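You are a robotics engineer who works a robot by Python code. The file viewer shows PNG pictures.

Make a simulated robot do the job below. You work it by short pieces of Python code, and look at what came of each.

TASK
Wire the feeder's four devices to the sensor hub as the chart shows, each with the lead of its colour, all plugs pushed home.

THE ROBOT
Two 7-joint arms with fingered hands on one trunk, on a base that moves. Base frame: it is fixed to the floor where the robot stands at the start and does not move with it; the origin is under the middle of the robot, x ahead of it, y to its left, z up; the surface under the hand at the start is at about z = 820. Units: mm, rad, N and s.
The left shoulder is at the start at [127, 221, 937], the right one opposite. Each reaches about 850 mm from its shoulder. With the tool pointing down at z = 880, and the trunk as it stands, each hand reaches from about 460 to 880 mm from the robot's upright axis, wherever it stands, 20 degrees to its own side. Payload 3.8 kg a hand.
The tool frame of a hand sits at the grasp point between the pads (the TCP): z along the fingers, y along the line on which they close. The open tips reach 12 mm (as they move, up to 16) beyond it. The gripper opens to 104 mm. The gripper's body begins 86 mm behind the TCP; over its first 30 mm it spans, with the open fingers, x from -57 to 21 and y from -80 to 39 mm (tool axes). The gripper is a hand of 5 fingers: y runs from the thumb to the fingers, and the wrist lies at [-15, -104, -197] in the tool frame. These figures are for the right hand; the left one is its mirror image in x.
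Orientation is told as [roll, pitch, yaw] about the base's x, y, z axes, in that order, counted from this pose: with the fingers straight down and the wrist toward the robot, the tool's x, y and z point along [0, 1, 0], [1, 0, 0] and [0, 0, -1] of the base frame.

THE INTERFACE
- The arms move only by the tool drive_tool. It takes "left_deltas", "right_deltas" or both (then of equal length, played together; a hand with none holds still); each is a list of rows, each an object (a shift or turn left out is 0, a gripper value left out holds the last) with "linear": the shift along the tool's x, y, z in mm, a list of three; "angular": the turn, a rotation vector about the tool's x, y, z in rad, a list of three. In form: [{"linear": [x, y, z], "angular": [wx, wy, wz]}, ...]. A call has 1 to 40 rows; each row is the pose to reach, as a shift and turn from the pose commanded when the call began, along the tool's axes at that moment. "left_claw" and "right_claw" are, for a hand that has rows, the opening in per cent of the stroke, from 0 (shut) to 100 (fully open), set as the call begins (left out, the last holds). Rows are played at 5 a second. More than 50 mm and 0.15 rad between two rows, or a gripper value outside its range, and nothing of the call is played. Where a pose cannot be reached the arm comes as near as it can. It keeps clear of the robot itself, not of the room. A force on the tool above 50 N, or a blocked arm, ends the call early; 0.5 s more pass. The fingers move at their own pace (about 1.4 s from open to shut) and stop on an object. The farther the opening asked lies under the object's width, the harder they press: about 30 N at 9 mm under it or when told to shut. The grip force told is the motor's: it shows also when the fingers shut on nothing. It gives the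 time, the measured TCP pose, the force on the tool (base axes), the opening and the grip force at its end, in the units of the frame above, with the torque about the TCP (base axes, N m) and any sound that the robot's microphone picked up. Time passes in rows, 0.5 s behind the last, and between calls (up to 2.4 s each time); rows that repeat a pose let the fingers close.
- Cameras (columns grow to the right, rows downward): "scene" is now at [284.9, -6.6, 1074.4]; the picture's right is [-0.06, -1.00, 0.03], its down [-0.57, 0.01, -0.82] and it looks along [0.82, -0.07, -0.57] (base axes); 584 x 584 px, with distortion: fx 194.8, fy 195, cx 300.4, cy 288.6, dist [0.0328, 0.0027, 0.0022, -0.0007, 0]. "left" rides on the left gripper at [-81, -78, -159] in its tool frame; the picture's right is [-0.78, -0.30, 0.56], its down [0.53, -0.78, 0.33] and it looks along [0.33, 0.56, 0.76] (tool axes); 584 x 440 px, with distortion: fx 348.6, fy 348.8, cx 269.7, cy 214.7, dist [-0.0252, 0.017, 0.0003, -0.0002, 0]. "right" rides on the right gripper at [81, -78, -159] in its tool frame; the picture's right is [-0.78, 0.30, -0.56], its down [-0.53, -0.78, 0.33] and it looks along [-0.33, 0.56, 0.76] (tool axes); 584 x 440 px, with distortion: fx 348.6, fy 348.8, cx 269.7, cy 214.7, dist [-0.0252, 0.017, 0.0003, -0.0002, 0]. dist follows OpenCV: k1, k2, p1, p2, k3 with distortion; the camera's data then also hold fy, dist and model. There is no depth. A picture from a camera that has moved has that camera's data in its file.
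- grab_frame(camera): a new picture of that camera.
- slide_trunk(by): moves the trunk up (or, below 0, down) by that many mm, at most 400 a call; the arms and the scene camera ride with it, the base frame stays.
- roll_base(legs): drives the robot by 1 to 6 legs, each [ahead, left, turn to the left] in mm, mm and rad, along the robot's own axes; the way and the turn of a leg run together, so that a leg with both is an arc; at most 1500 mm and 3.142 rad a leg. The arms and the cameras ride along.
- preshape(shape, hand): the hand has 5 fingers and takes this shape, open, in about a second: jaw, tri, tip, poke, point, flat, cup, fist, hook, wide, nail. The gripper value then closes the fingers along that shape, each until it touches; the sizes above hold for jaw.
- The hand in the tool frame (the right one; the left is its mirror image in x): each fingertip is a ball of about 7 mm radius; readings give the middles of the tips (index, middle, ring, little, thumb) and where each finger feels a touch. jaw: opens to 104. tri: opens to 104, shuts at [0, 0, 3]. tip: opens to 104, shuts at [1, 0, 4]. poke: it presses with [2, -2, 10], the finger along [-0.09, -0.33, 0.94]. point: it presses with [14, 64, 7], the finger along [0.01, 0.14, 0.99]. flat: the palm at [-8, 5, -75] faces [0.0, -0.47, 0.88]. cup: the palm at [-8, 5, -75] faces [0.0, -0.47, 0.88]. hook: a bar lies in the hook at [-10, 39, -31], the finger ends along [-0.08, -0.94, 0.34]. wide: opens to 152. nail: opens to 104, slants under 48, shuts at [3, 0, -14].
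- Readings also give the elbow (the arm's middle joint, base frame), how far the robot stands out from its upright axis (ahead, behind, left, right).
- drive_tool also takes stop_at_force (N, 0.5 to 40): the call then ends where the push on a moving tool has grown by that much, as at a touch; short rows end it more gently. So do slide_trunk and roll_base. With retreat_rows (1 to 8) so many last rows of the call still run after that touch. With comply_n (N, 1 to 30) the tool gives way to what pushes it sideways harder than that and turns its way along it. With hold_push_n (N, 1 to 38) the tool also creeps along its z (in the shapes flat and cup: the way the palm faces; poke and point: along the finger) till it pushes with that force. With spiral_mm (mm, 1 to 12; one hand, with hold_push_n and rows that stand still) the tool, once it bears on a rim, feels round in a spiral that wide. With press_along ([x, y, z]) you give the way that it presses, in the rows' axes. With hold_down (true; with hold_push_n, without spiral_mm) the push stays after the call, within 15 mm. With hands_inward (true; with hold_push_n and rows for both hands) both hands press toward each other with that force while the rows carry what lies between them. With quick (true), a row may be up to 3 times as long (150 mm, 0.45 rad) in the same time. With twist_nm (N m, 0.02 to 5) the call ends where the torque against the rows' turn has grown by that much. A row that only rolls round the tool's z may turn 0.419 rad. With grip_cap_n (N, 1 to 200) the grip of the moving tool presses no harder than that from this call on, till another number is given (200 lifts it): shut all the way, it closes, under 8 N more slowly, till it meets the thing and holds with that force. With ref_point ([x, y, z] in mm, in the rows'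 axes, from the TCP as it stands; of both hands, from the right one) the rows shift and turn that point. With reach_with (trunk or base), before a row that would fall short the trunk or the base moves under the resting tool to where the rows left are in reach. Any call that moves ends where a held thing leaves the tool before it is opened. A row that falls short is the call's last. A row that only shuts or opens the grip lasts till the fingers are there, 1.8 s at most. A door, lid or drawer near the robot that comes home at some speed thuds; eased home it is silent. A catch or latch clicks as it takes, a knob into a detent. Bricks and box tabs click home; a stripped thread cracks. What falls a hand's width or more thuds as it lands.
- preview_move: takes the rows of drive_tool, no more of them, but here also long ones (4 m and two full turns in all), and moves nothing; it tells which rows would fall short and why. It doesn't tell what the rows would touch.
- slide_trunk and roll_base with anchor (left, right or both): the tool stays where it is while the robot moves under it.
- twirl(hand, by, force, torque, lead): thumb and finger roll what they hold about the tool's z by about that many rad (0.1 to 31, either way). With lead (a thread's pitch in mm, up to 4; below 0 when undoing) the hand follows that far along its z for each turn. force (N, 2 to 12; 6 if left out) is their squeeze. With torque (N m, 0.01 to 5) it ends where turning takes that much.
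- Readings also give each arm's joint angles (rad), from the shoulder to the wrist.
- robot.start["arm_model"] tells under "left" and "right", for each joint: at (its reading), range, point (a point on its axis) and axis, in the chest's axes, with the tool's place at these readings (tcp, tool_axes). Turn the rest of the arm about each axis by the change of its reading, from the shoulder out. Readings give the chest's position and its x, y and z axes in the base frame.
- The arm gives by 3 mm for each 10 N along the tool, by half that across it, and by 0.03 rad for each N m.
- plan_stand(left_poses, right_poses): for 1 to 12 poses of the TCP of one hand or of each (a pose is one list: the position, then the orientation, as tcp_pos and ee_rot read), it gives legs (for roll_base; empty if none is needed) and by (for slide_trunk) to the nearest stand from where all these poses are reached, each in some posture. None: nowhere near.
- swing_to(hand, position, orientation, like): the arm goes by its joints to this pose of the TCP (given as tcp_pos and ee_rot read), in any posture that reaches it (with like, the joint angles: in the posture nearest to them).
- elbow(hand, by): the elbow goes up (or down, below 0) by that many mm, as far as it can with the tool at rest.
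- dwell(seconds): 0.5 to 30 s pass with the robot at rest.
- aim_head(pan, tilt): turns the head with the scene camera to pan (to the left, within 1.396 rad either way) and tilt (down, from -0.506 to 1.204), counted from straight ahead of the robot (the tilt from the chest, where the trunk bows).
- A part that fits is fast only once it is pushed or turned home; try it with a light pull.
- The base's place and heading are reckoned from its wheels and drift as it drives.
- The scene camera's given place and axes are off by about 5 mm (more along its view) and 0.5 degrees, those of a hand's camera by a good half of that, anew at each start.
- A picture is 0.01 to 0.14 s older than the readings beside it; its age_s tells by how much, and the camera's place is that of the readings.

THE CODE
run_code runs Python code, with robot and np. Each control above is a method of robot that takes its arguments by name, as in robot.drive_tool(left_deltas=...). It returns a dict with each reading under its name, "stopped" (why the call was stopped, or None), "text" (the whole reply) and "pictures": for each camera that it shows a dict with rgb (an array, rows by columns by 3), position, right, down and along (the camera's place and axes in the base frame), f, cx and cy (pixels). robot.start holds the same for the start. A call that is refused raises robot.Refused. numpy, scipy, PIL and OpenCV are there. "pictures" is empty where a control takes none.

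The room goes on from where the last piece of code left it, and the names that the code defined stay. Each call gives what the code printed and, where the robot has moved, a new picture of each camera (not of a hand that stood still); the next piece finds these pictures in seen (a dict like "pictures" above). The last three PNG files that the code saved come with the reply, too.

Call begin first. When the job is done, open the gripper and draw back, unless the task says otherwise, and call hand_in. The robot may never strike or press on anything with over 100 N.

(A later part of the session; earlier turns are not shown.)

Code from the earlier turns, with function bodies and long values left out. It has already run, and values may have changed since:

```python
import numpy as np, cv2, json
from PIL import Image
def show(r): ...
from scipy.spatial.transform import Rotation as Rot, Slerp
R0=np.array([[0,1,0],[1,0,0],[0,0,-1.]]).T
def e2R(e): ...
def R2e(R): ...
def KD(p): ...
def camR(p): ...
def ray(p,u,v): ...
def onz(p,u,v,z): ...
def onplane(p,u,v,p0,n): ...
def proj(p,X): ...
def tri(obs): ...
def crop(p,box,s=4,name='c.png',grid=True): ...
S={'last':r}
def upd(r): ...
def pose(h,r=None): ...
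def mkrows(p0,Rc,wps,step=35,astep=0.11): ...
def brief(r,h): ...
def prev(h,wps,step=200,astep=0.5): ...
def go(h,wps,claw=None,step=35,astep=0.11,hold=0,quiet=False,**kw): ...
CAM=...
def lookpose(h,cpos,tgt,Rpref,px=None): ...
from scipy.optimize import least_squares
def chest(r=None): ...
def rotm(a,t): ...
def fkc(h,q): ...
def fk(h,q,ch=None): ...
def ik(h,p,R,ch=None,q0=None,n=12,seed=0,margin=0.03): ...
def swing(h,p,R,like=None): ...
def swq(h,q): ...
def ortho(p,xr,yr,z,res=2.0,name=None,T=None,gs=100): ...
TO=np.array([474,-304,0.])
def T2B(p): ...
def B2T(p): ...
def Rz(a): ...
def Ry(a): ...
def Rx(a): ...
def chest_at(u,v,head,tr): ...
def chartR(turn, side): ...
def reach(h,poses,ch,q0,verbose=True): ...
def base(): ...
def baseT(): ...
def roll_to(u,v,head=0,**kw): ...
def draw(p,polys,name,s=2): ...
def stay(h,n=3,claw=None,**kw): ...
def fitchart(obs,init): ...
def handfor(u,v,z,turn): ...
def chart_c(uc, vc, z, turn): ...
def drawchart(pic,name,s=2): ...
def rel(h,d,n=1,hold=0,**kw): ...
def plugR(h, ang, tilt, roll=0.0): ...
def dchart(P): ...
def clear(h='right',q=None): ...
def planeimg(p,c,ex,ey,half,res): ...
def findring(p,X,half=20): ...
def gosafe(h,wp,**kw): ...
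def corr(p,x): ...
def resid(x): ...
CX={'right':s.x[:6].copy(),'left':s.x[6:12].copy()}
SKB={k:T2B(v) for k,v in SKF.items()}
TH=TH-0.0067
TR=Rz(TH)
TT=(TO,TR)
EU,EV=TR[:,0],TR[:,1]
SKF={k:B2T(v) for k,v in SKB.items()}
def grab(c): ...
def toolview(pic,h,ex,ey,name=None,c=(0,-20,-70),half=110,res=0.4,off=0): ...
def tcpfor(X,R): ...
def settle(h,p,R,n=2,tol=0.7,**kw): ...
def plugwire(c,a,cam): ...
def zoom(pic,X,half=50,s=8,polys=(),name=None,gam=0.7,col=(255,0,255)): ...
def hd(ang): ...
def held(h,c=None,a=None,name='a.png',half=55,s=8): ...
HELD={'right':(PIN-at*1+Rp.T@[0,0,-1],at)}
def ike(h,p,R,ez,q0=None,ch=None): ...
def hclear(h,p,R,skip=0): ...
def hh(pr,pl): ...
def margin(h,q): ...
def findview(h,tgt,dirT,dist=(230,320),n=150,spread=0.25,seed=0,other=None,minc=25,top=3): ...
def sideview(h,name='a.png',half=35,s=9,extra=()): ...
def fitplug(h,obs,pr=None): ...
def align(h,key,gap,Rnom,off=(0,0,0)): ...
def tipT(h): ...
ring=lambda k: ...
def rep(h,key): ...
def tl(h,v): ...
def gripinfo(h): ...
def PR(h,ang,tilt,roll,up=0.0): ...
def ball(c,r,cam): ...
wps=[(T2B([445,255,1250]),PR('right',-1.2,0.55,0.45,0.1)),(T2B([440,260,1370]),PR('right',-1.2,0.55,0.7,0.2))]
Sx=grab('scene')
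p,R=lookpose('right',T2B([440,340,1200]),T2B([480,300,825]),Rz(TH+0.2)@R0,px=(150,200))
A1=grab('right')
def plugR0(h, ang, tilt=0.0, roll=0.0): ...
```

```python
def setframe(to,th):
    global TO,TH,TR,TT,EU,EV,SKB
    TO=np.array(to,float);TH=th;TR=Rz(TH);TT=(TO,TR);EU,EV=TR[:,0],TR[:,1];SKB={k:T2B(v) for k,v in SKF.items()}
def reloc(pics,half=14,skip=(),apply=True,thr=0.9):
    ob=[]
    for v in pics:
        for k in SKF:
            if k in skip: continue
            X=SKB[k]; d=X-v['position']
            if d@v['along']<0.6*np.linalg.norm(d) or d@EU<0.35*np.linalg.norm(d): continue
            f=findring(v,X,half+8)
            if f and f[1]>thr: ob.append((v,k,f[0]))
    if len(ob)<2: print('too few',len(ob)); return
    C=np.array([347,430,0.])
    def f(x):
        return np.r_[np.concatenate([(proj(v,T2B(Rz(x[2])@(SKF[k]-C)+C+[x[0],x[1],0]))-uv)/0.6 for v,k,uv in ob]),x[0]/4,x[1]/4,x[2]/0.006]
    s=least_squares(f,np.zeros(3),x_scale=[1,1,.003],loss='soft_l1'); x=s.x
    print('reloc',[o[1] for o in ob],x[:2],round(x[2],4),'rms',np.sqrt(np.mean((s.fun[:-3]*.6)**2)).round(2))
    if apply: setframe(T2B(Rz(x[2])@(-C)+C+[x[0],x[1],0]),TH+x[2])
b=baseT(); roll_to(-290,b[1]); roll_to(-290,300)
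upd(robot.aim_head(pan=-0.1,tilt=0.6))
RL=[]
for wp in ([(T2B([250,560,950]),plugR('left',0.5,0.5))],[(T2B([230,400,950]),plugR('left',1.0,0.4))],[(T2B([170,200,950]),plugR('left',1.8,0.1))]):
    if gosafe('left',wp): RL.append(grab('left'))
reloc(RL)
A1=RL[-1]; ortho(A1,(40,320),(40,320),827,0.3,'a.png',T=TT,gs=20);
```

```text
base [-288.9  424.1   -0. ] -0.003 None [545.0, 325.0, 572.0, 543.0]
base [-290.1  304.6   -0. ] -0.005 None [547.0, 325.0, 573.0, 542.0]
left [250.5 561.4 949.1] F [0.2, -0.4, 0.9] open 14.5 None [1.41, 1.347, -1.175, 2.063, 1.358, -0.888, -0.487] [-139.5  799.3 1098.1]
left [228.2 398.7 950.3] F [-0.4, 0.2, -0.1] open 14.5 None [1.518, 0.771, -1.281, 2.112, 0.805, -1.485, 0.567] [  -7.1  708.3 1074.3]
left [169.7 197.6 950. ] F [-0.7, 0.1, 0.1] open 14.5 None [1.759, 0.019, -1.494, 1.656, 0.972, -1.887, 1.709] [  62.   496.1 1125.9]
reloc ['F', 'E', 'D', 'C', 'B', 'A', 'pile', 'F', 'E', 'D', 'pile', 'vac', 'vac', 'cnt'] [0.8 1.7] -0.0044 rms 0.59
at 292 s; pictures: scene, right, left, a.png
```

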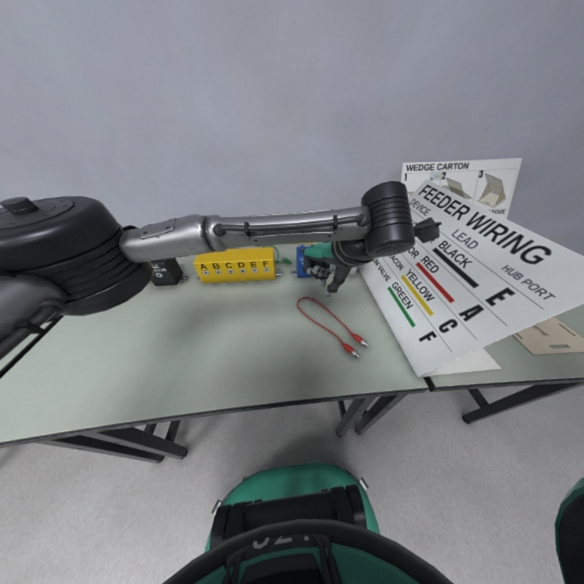

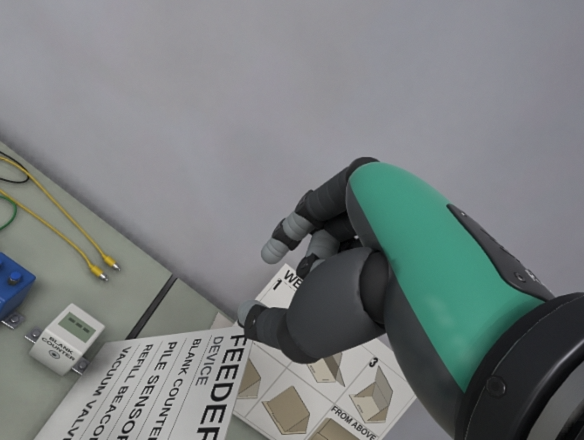

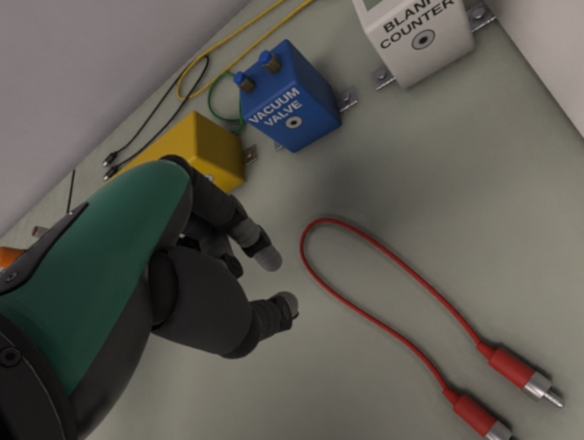

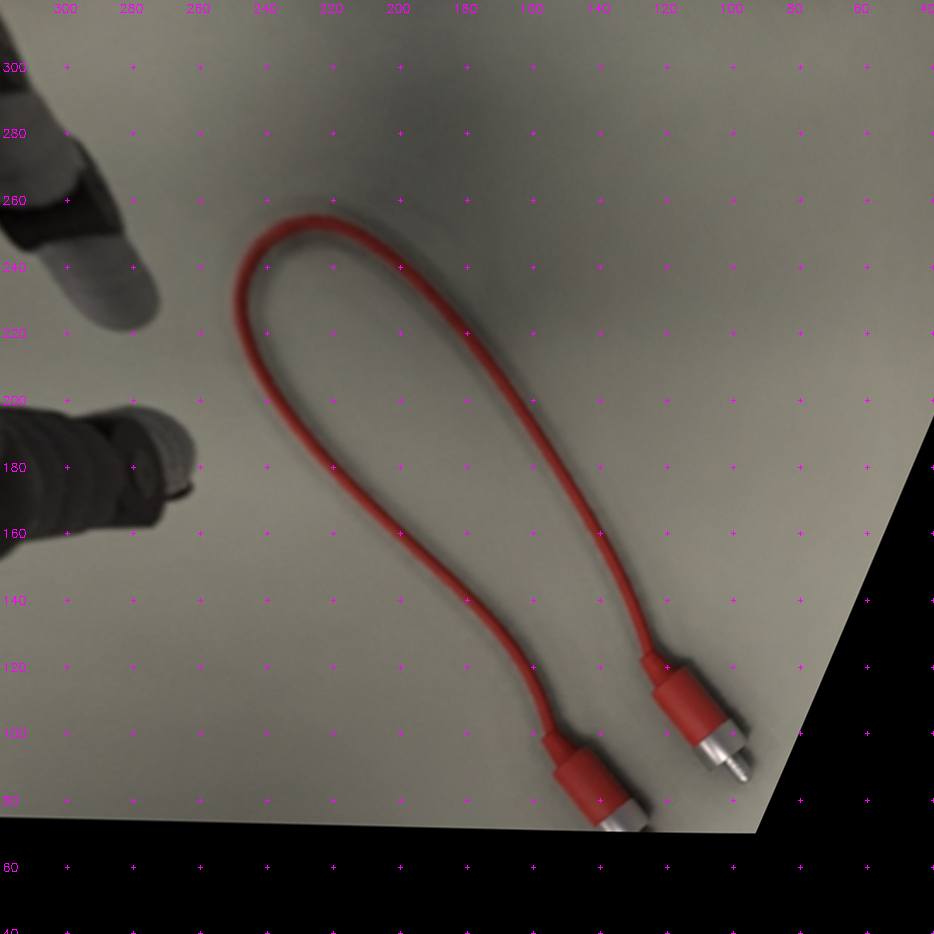

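```python
upd(robot.preshape(shape='tri',hand='left'))
ang=np.radians(-141); c=T2B([83.5,142,827.3]); a=hd(ang); Rp=plugR0('left',ang); pp=c-Rp@[0,0,4]
gosafe('left',[(pp+[0,0,70],Rp)],claw=24)
gosafe('left',[(pp+[0,0,25],Rp)],claw=24,step=10)
A1=grab('left'); zoom(A1,c,55,7,plugwire(c,a,A1['position']),'a.png'); print(S['last']['left_fingertips'],B2T(pose('left')[0])-B2T(pp))
ortho(A1,(50,140),(80,180),827.3,0.125,'b.png',T=TT,gs=10);
```

```text
left [ 82.8 143.5 901.2] F [-0.8, -0.3, 0.0] open 24.2 None [1.658, 0.246, -1.562, 2.0, 0.976, -1.187, 0.953] [  54.3  561.3 1096.7]
left [ 84.7 140.9 856.9] F [0.5, -0.1, -0.3] open 24.2 None [1.597, 0.239, -1.646, 1.972, 0.873, -1.122, 0.979] [  54.4  560.3 1074.3]
[[-7.7, 18.8, 3.4], [9.0, 18.9, 3.8], [24.8, -7.4, -56.3], [35.6, -8.3, -62.1], [0.2, -19.9, 2.6]] [ 1.2 -1.1 25.6]
at 297 s; pictures: scene, left, a.png, b.png
```

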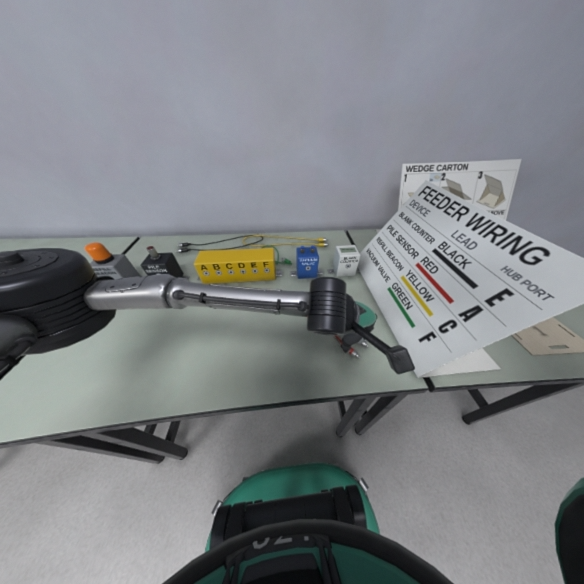

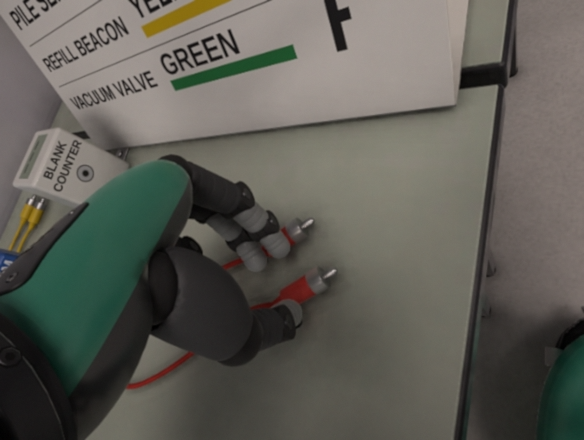

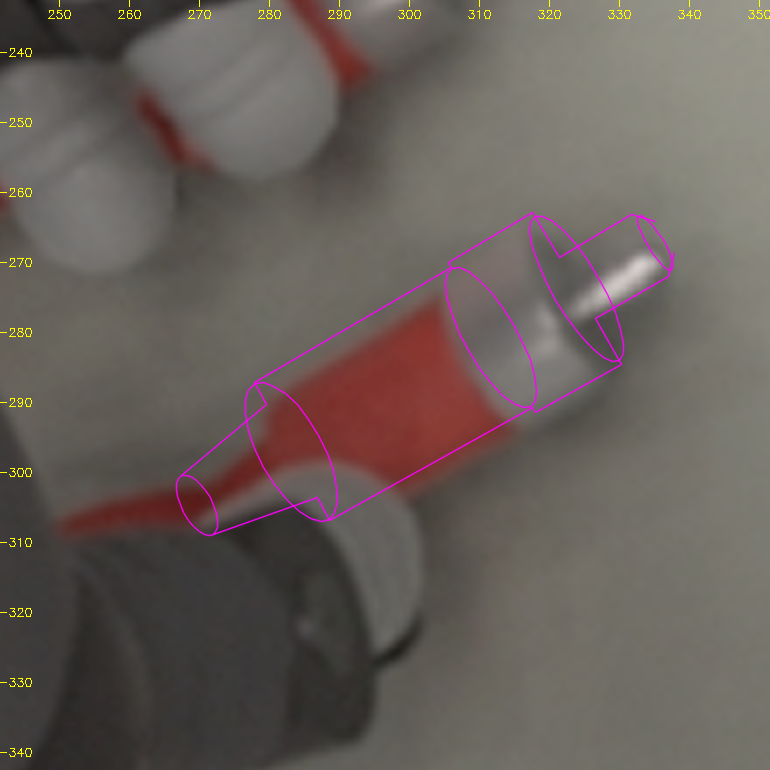

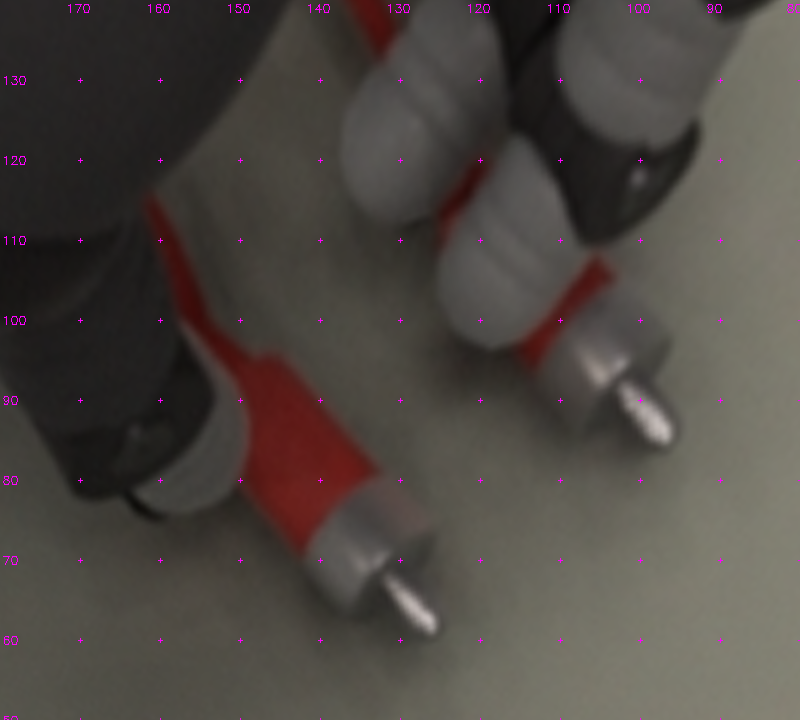

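```python
def gripinfo(h):
    r=S['last']; T=r.get(h+'_touch') or [None]*5; Ft=r[h+'_fingertips']
    print('tcp',B2T(pose(h)[0]),'grip',r[h+'_gripper_force'],'open',r[h+'_opening'],'F',np.array(r.get(h+'_mean force',r[h+'_wrist_force']))@TR,'| idx',Ft[0],T[0],'| thb',Ft[4],T[4],'| other',[t for t in T[1:4] if t],r['stopped'] and r['stopped'][:70])
def stay(h,n=3,claw=None,**kw):
    a={h+'_deltas':[{'linear':[0,0,0]}]*n}
    if claw is not None: a[h+'_claw']=claw
    return upd(robot.drive_tool(**a,**kw))
c=T2B([83.0,143.5,827.3]); pp=c-Rp@[0,0,4]
go('left',[(pp+[0,0,12],Rp),(pp+[0,0,-4],Rp)],step=2.5,stop_at_force=2.5,quiet=True); gripinfo('left')
stay('left',10,claw=0,grip_cap_n=15,hold_push_n=3); gripinfo('left')
rel('left',[0,0,6],3,3); gripinfo('left')
HELD['left']=(np.array([0,0,5.5]),Rp.T@a); I0=grab('left')
for i in range(3):
    upd(robot.dwell(seconds=3)); gripinfo('left')
I1=held('left',half=45,s=12)
```

```text
tcp [ 82.2 145.8 833.7] grip 0.1 open 24.4 F [-0.8  1.1  0.6] | idx [-7.7, 18.8, 3.4] None | thb [-0.1, -20.9, 3.5] None | other [[7.5, 37.7, 0.4]] stopped in row 13 (left hand): the force on the tool changed by as muc
tcp [ 81.9 144.6 832.2] grip 15.3 open 9.4 F [-0.1  0.6  3.1] | idx [-7.3, 10.4, 4.2] [-9.9, 5.4, 4.4] | thb [-0.3, -13.5, 3.4] [0.0, -7.8, 4.3] | other [[10.0, 5.7, 3.7]] None
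tcp [ 82.9 143.4 837.1] grip 14.8 open 9.3 F [-0.   0.1  0. ] | idx [-7.3, 10.4, 4.2] [-8.5, 5.7, 3.0] | thb [-0.3, -13.5, 3.4] [-0.3, -7.8, 3.8] | other [[9.8, 6.5, 3.6]] None
tcp [ 82.9 143.4 837. ] grip 15.0 open 9.3 F [-0.   0.1  0.1] | idx [-7.3, 10.4, 4.2] [-9.9, 6.3, 3.7] | thb [-0.3, -13.5, 3.4] [0.0, -8.4, 4.3] | other [[9.8, 6.0, 4.4]] None
tcp [ 82.9 143.4 837. ] grip 15.2 open 9.3 F [-0.1  0.1 -0.1] | idx [-7.3, 10.4, 4.2] [-8.4, 6.3, 4.3] | thb [-0.3, -13.5, 3.4] [0.3, -7.7, 3.8] | other [[9.1, 5.7, 3.8]] None
tcp [ 82.9 143.4 837. ] grip 14.4 open 9.3 F [-0.1  0.1 -0.2] | idx [-7.3, 10.4, 4.2] [-8.6, 6.9, 3.7] | thb [-0.3, -13.5, 3.4] [0.3, -7.6, 4.1] | other [[9.2, 5.8, 4.6]] None
at 314 s; pictures: scene, left, a.png
```

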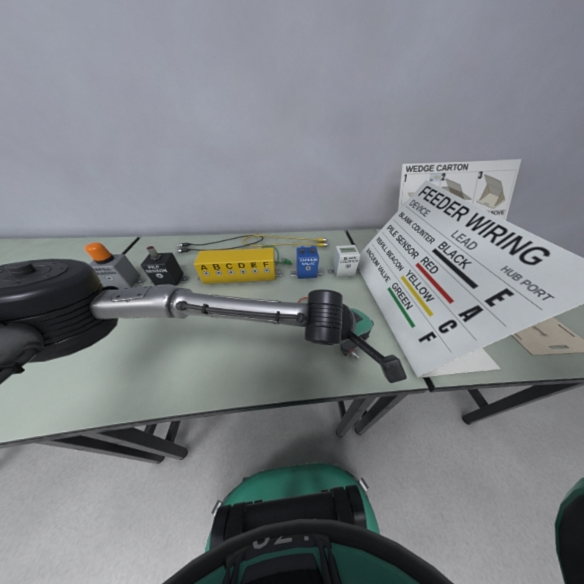

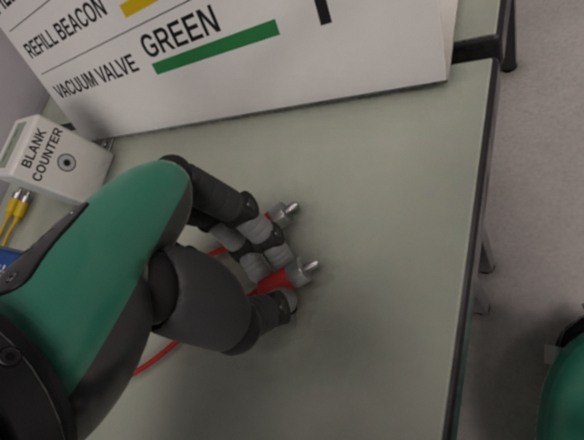

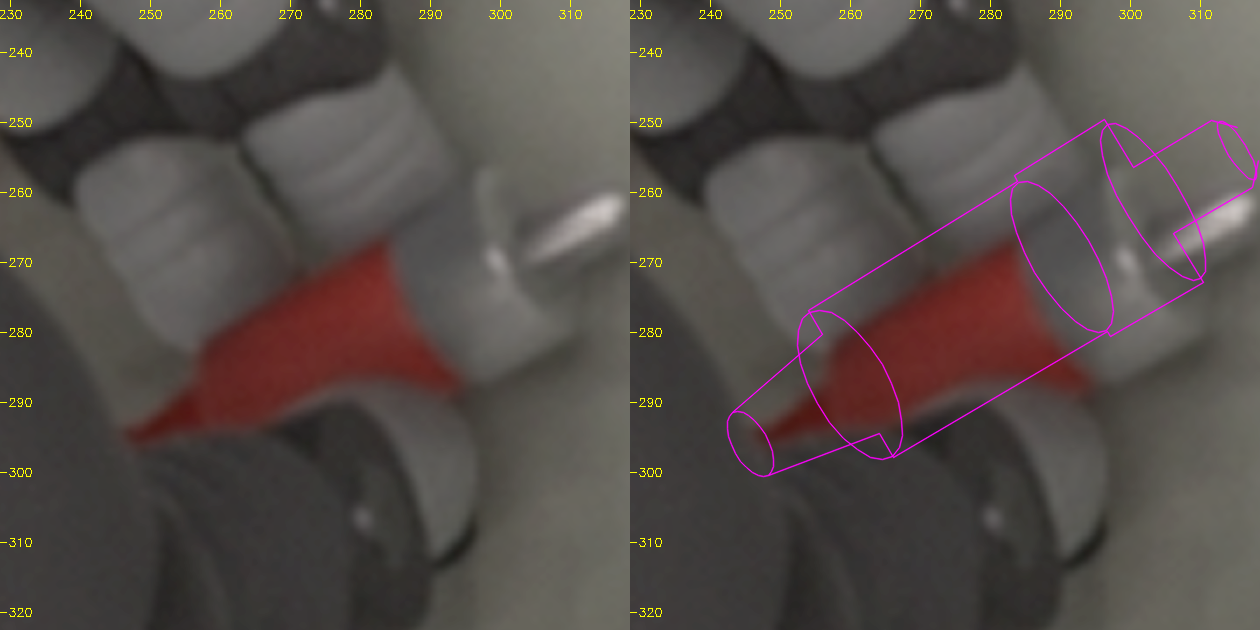

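```python
p,R=pose('left'); Ft=np.array(S['last']['left_fingertips']); print(Ft)
zoom(I1,p+R@np.array([0,0,4]),50,9,[ball(p+R@Ft[i],7,I1['position']) for i in (0,1,4)]+[p+R@np.array(t) for t in ([-9,6.2,3.8],[9.5,6,4],[0,-7.9,4])]+plugwire(p+R@np.array([0,-0.9,4.7]),R@HELD['left'][1],I1['position']),'a.png');
print((I1['position']-p)@R, (seen['left']['position']-p)@R)
```

```text
[[ -7.3  10.4   4.2]
 [  9.2  11.    4.3]
 [ 25.3  -4.3 -65.2]
 [ 37.5  -5.8 -71.2]
 [ -0.3 -13.5   3.4]]
[ -83.1  -81.5 -159.3] [ -80.7  -79.6 -158.1]
at 314 s; pictures: a.png
```

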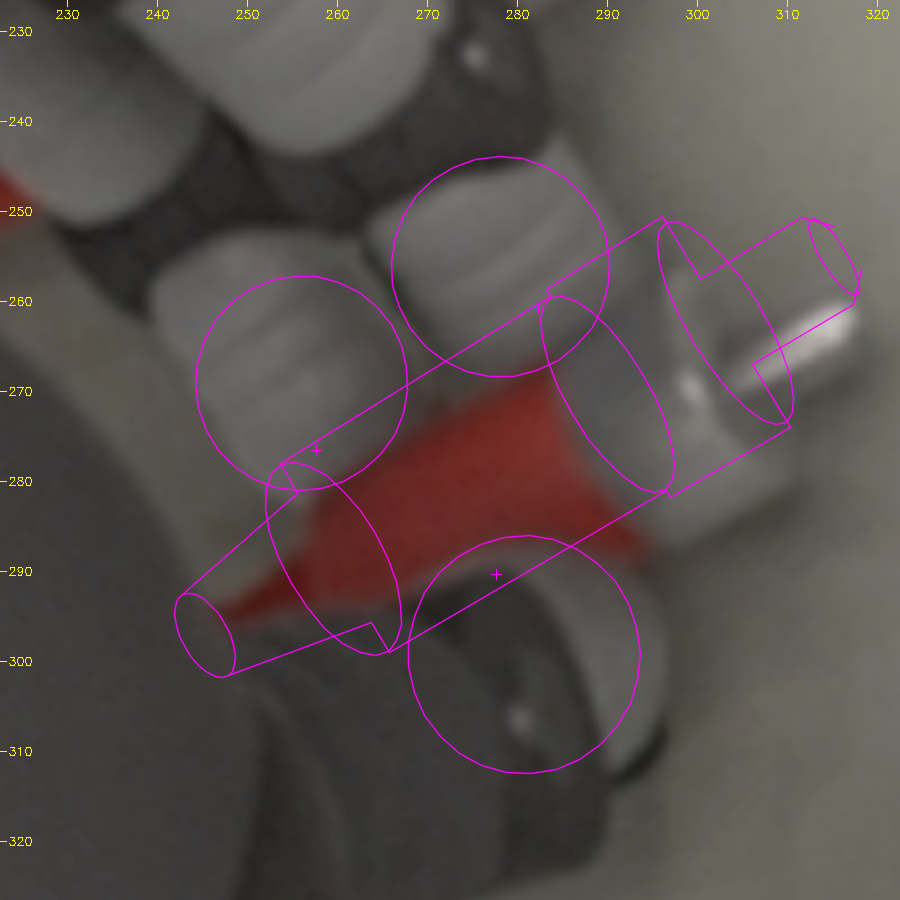

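```python
PAIRS={'left':[],'right':[]}
def grab(c):
    r=robot.grab_frame(camera=c); p=r['pictures'][c]
    if c in CX:
        tp,tR=pose(c); PAIRS[c].append((tR.T@(p['position']-tp),tR.T@camR(p)))
        q=corr(p,CX[c]); q['raw']=p; q['tool']=(tp,tR); return q
    return p
gosafe('left',[(T2B([90,180,880]),plugR0('left',-2.3)),(T2B([130,320,890]),plugR0('left',-1.5))],step=15,astep=0.06); gripinfo('left'); grab('left')
gosafe('left',[(T2B([220,450,890]),plugR0('left',-0.6)),(T2B([285,520,880]),plugR0('left',0))],step=15,astep=0.06); gripinfo('left')
I1=held('left',half=45,s=12); print(PAIRS['left'][0][0],PAIRS['left'][1][0])
```

```text
left [130.5 321.6 889.3] F [0.1, -0.4, -0.8] open 9.1 None [1.597, 0.599, -1.545, 2.257, 0.808, -1.682, 1.667] [  27.6  662.  1082.3]
tcp [130.5 321.6 889.3] grip 15.0 open 9.1 F [ 0.1 -0.4 -0.8] | idx [-9.3, 11.5, 3.7] [-8.5, 6.5, 3.8] | thb [-0.4, -12.3, 3.2] [-0.8, -7.0, 4.0] | other [[9.3, 5.2, 3.9]] None
left [282.8 520.  880. ] F [-0.3, -0.8, -0.8] open 9.1 None [1.84, 0.525, -1.815, 1.408, 1.258, -1.876, 2.398] [  34.2  640.1 1133.2]
tcp [282.8 520.  880. ] grip 15.2 open 9.1 F [-0.4 -0.8 -0.8] | idx [-8.1, 10.5, 3.7] [-8.3, 6.2, 4.1] | thb [-0.1, -12.3, 2.7] [-0.8, -7.5, 4.7] | other [[8.7, 6.4, 3.6]] None
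[ -80.5  -79.8 -159. ] [ -81.   -77.6 -159.5]
at 324 s; pictures: scene, left, a.png
```

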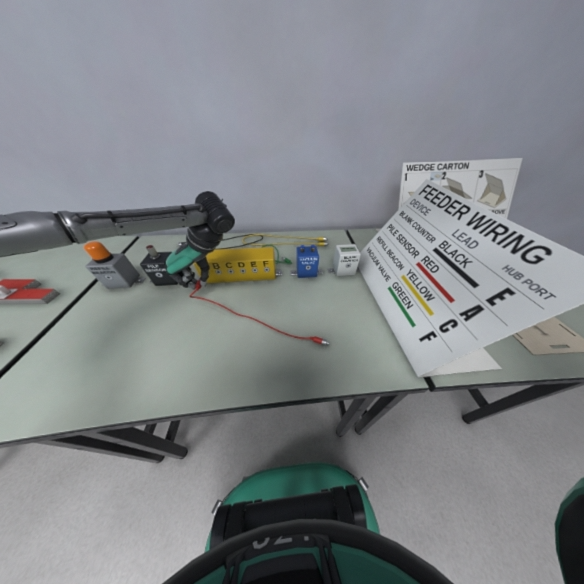

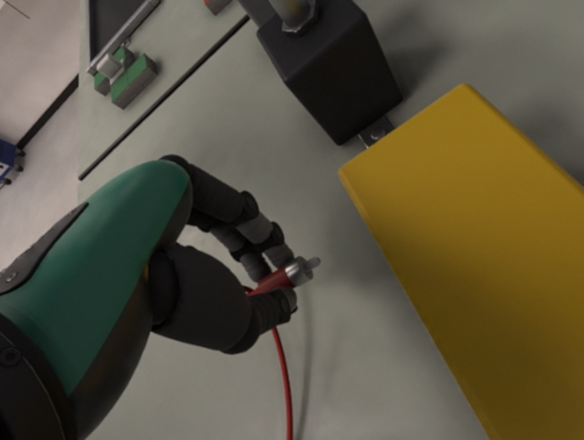

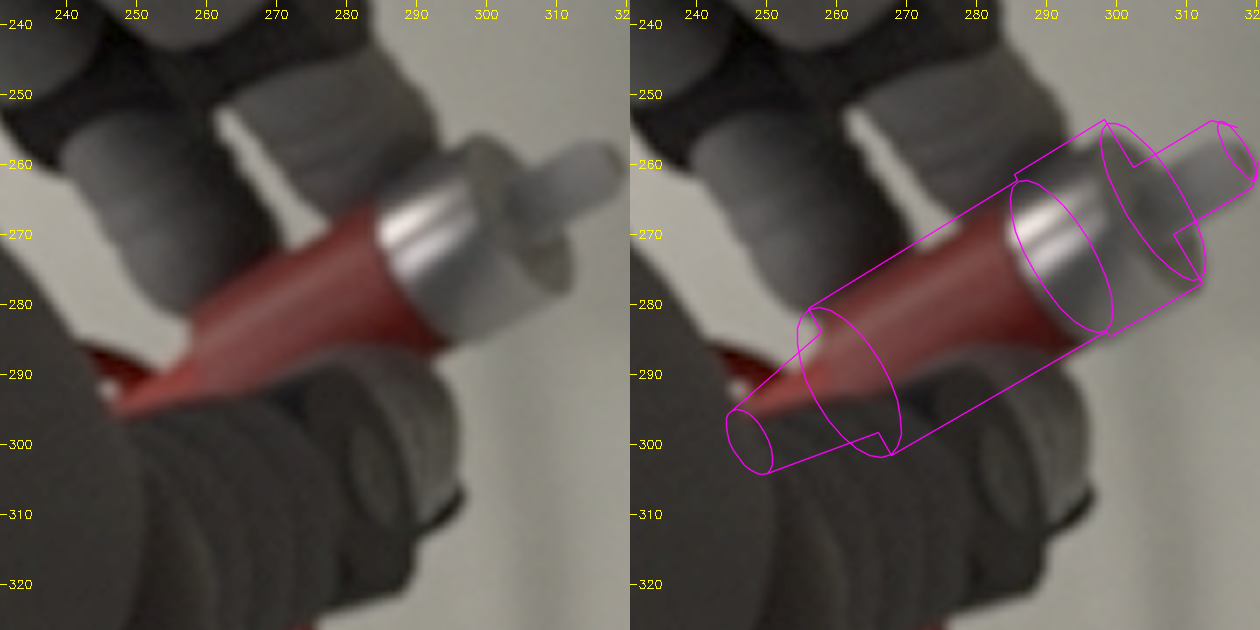

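```python
PAIRS['left'].append(CAM['left']); PAIRS['right'].append(CAM['right'])
NOM={'left':np.array([-81,-78,-159.]),'right':np.array([81,-78,-159.])}
def mount(h):
    Ms=[M for _,M in PAIRS[h]]+[np.diag([-1,1,1])@M@np.diag([-1,1,1]) for _,M in PAIRS['left' if h=='right' else 'right']]
    U,_,Vt=np.linalg.svd(np.mean(Ms,0)); return NOM[h],U@Vt
def incam(h,pic,pr=None):
    p,R=pr or (np.zeros(3),np.eye(3)); c,M=mount(h); q=dict(pic['raw']); q['position']=p+R@c; q['right'],q['down'],q['along']=(R@M).T
    return corr(q,CX[h])
def est(h,pic=None):
    pic=pic or grab(h); c,M=mount(h); raw=pic['raw']; U,_,Vt=np.linalg.svd(camR(raw)); Rc=U@Vt@M.T; pc=raw['position']-Rc@c
    p,R=pic['tool']; return (p+pc)/2, R@Rot.from_rotvec(Rot.from_matrix(R.T@Rc).as_rotvec()/2).as_matrix(), B2T(pc)-B2T(p)
ID=(np.zeros(3),np.eye(3))
def held(h,name='a.png',half=42,s=7,pic=None):
    pic=pic or grab(h); q=incam(h,pic); c,a=HELD[h]
    Image.fromarray(np.hstack([zoom(q,c+a*6,half,s,()),zoom(q,c+a*6,half,s,plugwire(c,a,q['position']))])).save(name); return pic
def fitheld(h,pic,pts,ypin=None):
    q=incam(h,pic); c0,a0=HELD[h]; e1=np.cross(a0,[0,1,0]); e1/=np.linalg.norm(e1); e2=np.cross(a0,e1)
    T=S['last'][h+'_touch']; ys=[t[1] for t in T[:2] if t]
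    yc=(np.mean(ys)+T[4][1])/2 if ypin is None else ypin
    def un(x):
        a=a0+e1*x[3]+e2*x[4]; return c0+x[:3],a/np.linalg.norm(a)
    def f(x):
        c,a=un(x); return np.r_[np.concatenate([(proj(q,c+a*s)-[u,v])/0.6 for s,u,v in pts]),x[0]/4,(c[1]-yc)/0.4,x[2]/2,x[3]/0.06,a[1]/0.02]
    s=least_squares(f,np.zeros(5),x_scale=[1,1,1,.03,.03]); HELD[h]=un(s.x)
    print('held',HELD[h][0].round(2).tolist(),HELD[h][1].round(3).tolist(),'res',(s.fun[:-5]*.6).round(1).tolist())
fitheld('left',I1,[(20,305.3,267.3),(28.5,317.8,260.3),(11,291.5,275.5)],ypin=-0.6)
held('left',pic=I1); print(est('left',I1)[2])
```

```text
held [1.83, -0.81, 7.35] [-0.999, -0.005, 0.035] res [-0.3, 0.2, 0.0, -0.0, 0.2, -0.5]
[0.3 0.8 0.5]
at 324 s; pictures: a.png
```

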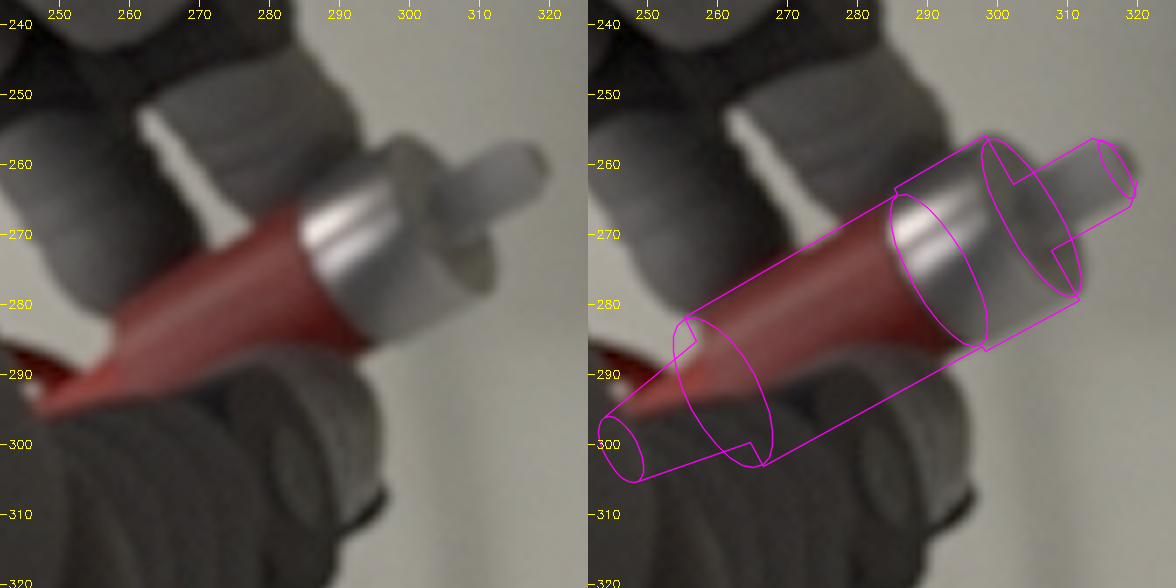

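```python
stay('left',5,claw=0,grip_cap_n=24); gripinfo('left')
def tipest(h,key,pic=None):
    p,R,d=est(h,pic); c,a=HELD[h]; e=B2T(p+R@(c+29*a))-SKF[key]; print('tip-sock',e,'axis',(TR.T@R@a).round(3).tolist(),'cam-tcp',d); return e
pa,Ra=align('left','A',6,plugR0('left',0)); print(B2T(pa),hclear('left',pa+EU*15,Ra))
go('left',[(pa-EU*12,Ra)],step=8,quiet=True); tipest('left','A')
go('left',[(pa,Ra)],step=4,quiet=True,hold=1,stop_at_force=3); gripinfo('left')
I2=held('left'); e=tipest('left','A',I2)
```

```text
tcp [282.8 520.1 880.1] grip 17.0 open 0.0 F [-0.2 -0.2 -0.3] | idx [-8.9, 5.4, 5.0] None | thb [-1.0, -1.8, 2.3] None | other [] stopped in row 5 (left hand): the held thing left the tool; the comman
[314.  521.2 870.1] {'hub': (7, 2), 'table': (37, 0), 'pile': (53, 3)}
tip-sock [-17.8   0.2   1.8] axis [1.0, 0.001, 0.002] cam-tcp [-2.2 -0.3  1.3]
tcp [313.1 520.6 870.4] grip 24.1 open 0.0 F [0.1 0.2 0.3] | idx [-9.6, 2.6, 4.3] None | thb [0.3, 3.6, -0.3] None | other [] None
tip-sock [-7.2 -0.4  0.3] axis [1.0, 0.001, 0.002] cam-tcp [-0.6  0.5 -0.1]
at 328 s; pictures: scene, left, a.png
```

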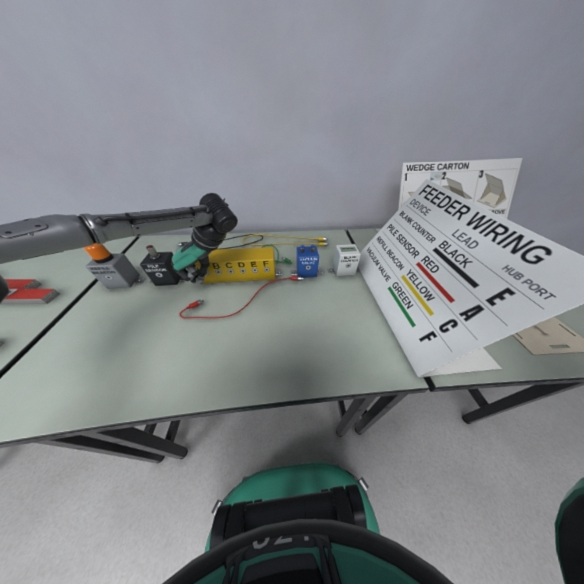

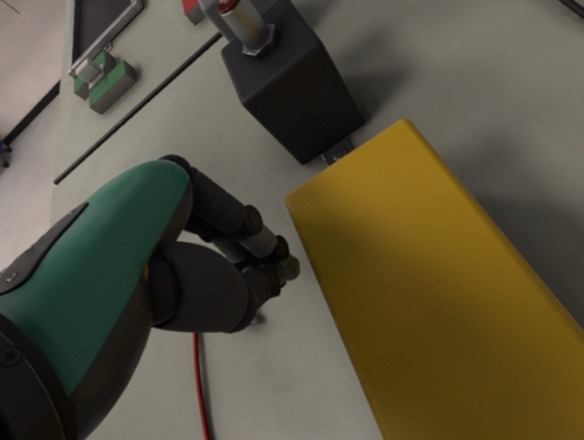

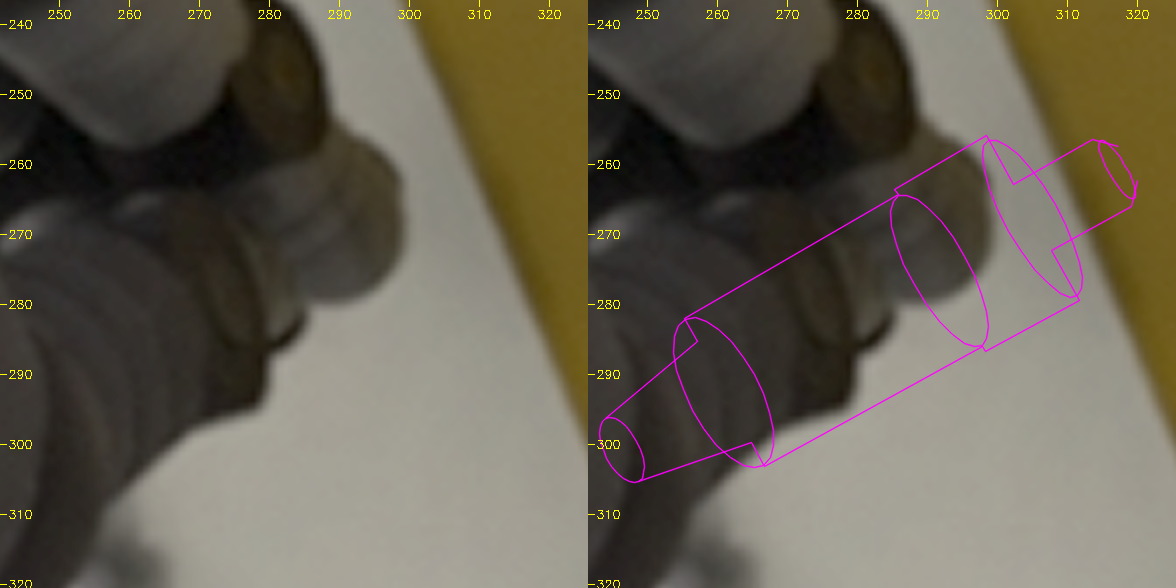

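```python
gosafe('left',[(T2B([280,520,920]),plugR0('left',0)),(T2B([230,520,960]),plugR0('left',-0.7))],claw=30)
upd(robot.preshape(shape='nail',hand='left')); stay('left',6,claw=24,grip_cap_n=200)
A1=grab('left'); S1=grab('scene')
ortho(S1,(100,420),(150,650),826,0.5,'a.png',T=TT,gs=50); ortho(A1,(100,420),(150,650),826,0.5,'b.png',T=TT,gs=50);
```

```text
left [230.5 519.4 960.8] F [0.2, -0.1, -0.8] open 31.2 None [2.138, 0.848, -1.909, 1.977, 1.19, -1.681, 1.937] [ -33.6  720.6 1192.4]
at 334 s; pictures: scene, left, a.png, b.png
```

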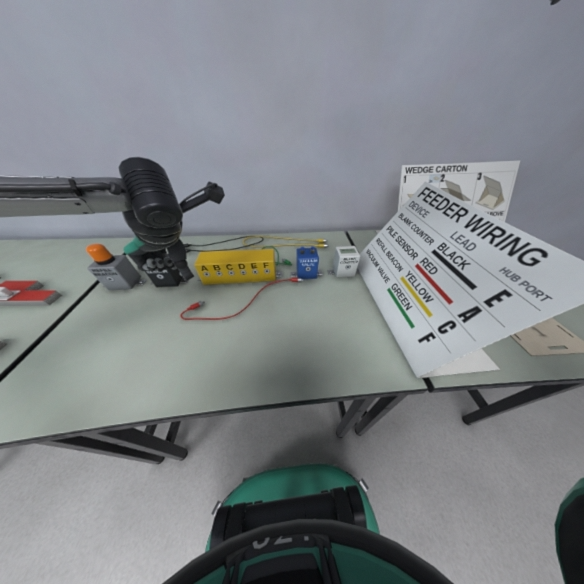

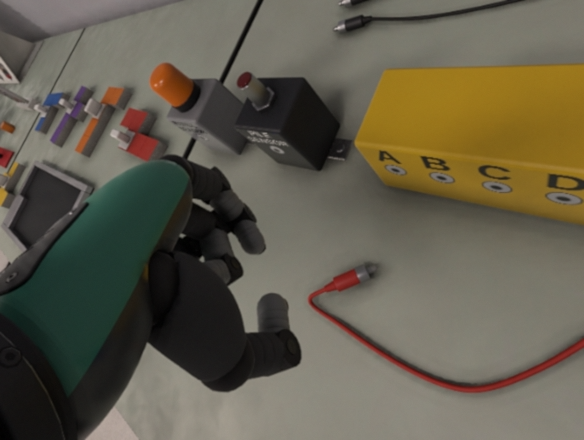

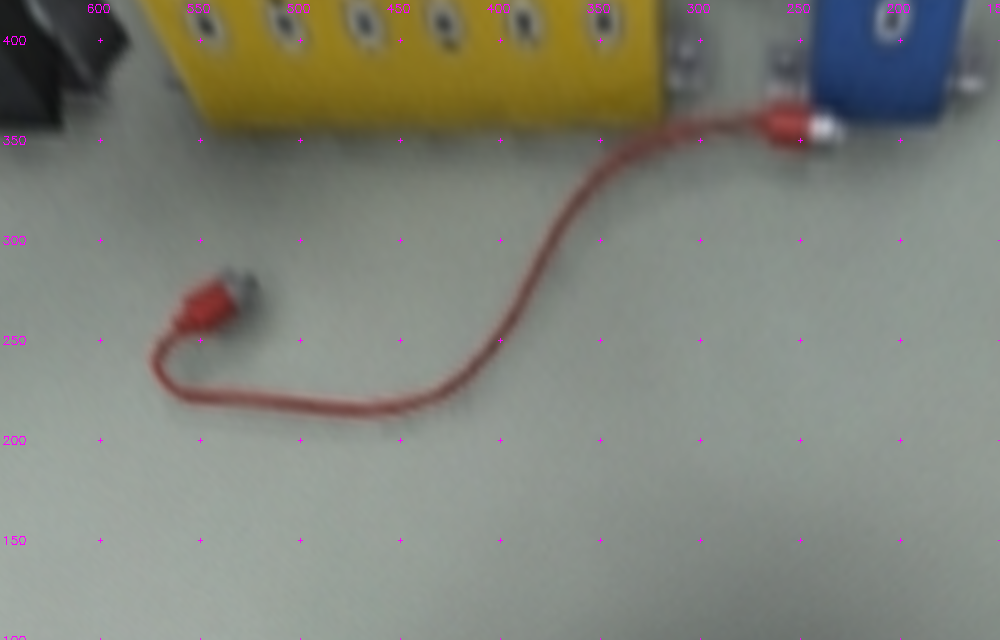

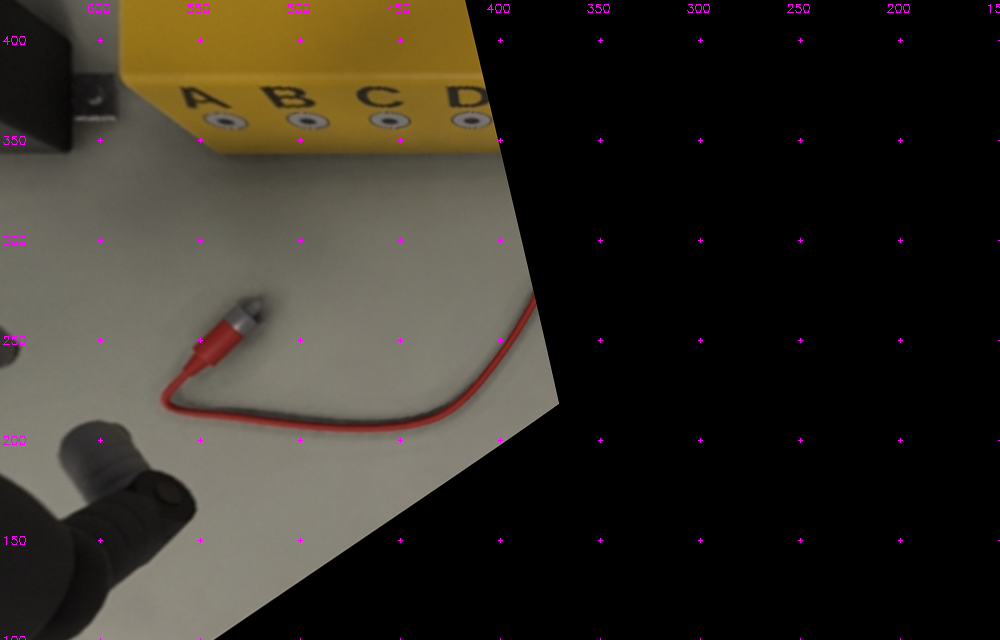

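```python
ortho(A1,(210,290),(500,590),827.3,0.125,'b.png',T=TT,gs=10);
ang=np.radians(-47); c=T2B([250,541,827.3]); a=hd(ang); Rp=plugR0('left',ang)
NP={'left':np.array([-2.5,0,-14.]),'right':np.array([2.5,0,-14.])}
pp=c-Rp@NP['left']
gosafe('left',[(pp+[0,0,60],Rp),(pp+[0,0,30],Rp)],step=15)
A2=grab('left'); zoom(A2,c,50,7,plugwire(c,a,A2['position']),'a.png'); ortho(A2,(210,290),(500,590),827.3,0.125,'c.png',T=TT,gs=10);
```

```text
left [248.1 545.6 845.5] F [-0.9, 0.1, -0.1] open 25.0 None [1.979, 0.89, -2.065, 1.934, 0.963, -1.4, 1.916] [ -31.2  726.9 1149.4]
at 336 s; pictures: scene, left, b.png, a.png, c.png
```

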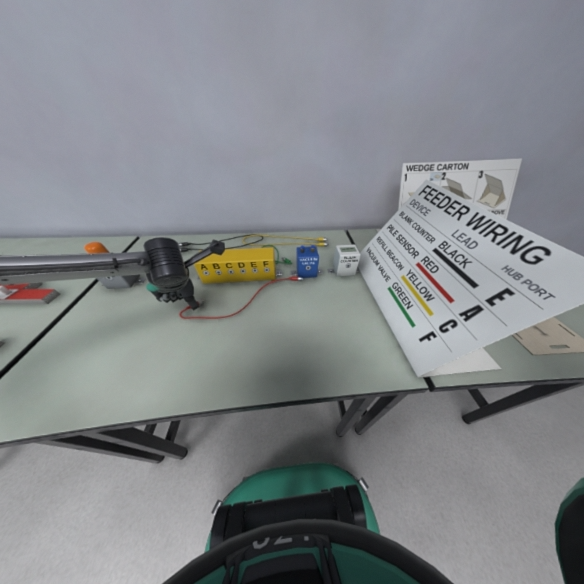

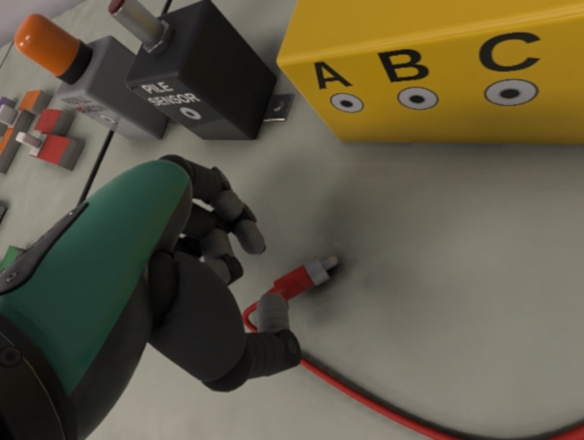

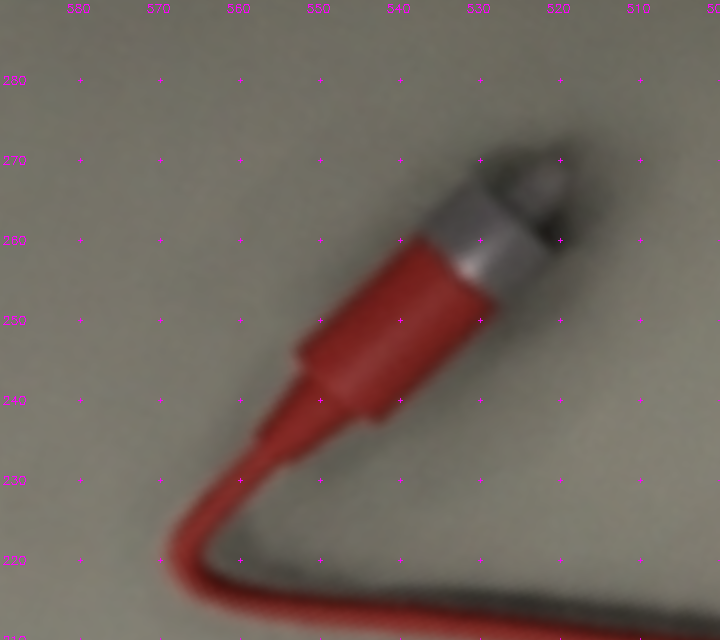

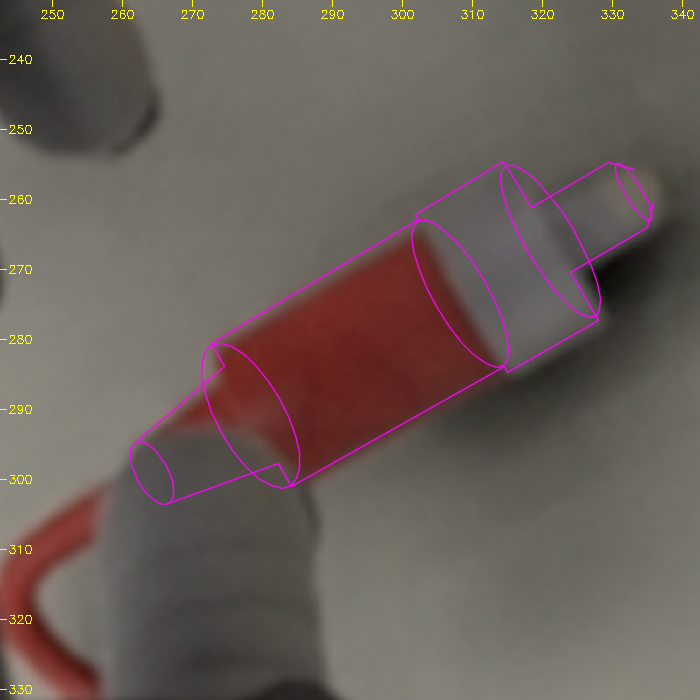

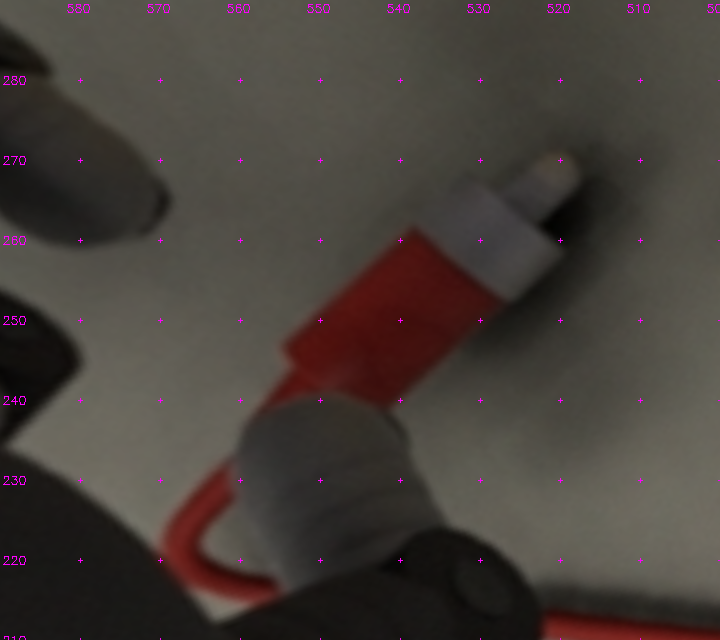

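```python
c=T2B([250.3,539,827.3]); pp=c-Rp@NP['left']
go('left',[(pp+[0,0,14],Rp),(pp+[0,0,-4],Rp)],step=2.5,stop_at_force=2.5,quiet=True); gripinfo('left')
stay('left',4,hold_push_n=3); gripinfo('left')
HELD['left']=(NP['left']+[1,0,1],Rp.T@a); J0=grab('left')
stay('left',10,claw=0,grip_cap_n=5,hold_push_n=3); gripinfo('left')
J1=held('left','a.png')
rel('left',[0,0,6],2,3); gripinfo('left')
J2=held('left','b.png')
```

```text
tcp [248.8 538.3 813.3] grip 0.0 open 25.0 F [0.2 0.5 0.9] | idx [-1.8, 19.0, -14.1] [-6.6, 14.8, -7.0] | thb [-1.8, -19.5, -14.9] None | other [] stopped in row 16 (left hand): the force on the tool changed by as muc
tcp [248.8 538.2 813.3] grip 0.0 open 24.8 F [-0.7  0.   2.1] | idx [-1.8, 19.0, -14.1] [-5.5, 14.8, -6.7] | thb [-3.2, -20.4, -15.0] None | other [] None
tcp [249.1 538.3 813. ] grip 5.1 open 9.2 F [0.2 0.5 3. ] | idx [-3.7, 10.0, -13.5] [-3.8, 9.0, -12.2] | thb [-2.7, -14.8, -15.3] [-2.8, -7.5, -16.4] | other [] None
tcp [248.1 538.6 817.6] grip 5.1 open 8.2 F [ 0.2  0.1 -0.5] | idx [-3.7, 10.0, -13.5] [-3.2, 5.8, -15.1] | thb [-2.7, -14.8, -15.3] [-4.3, -7.4, -17.3] | other [] None
at 344 s; pictures: scene, left, a.png, b.png
```

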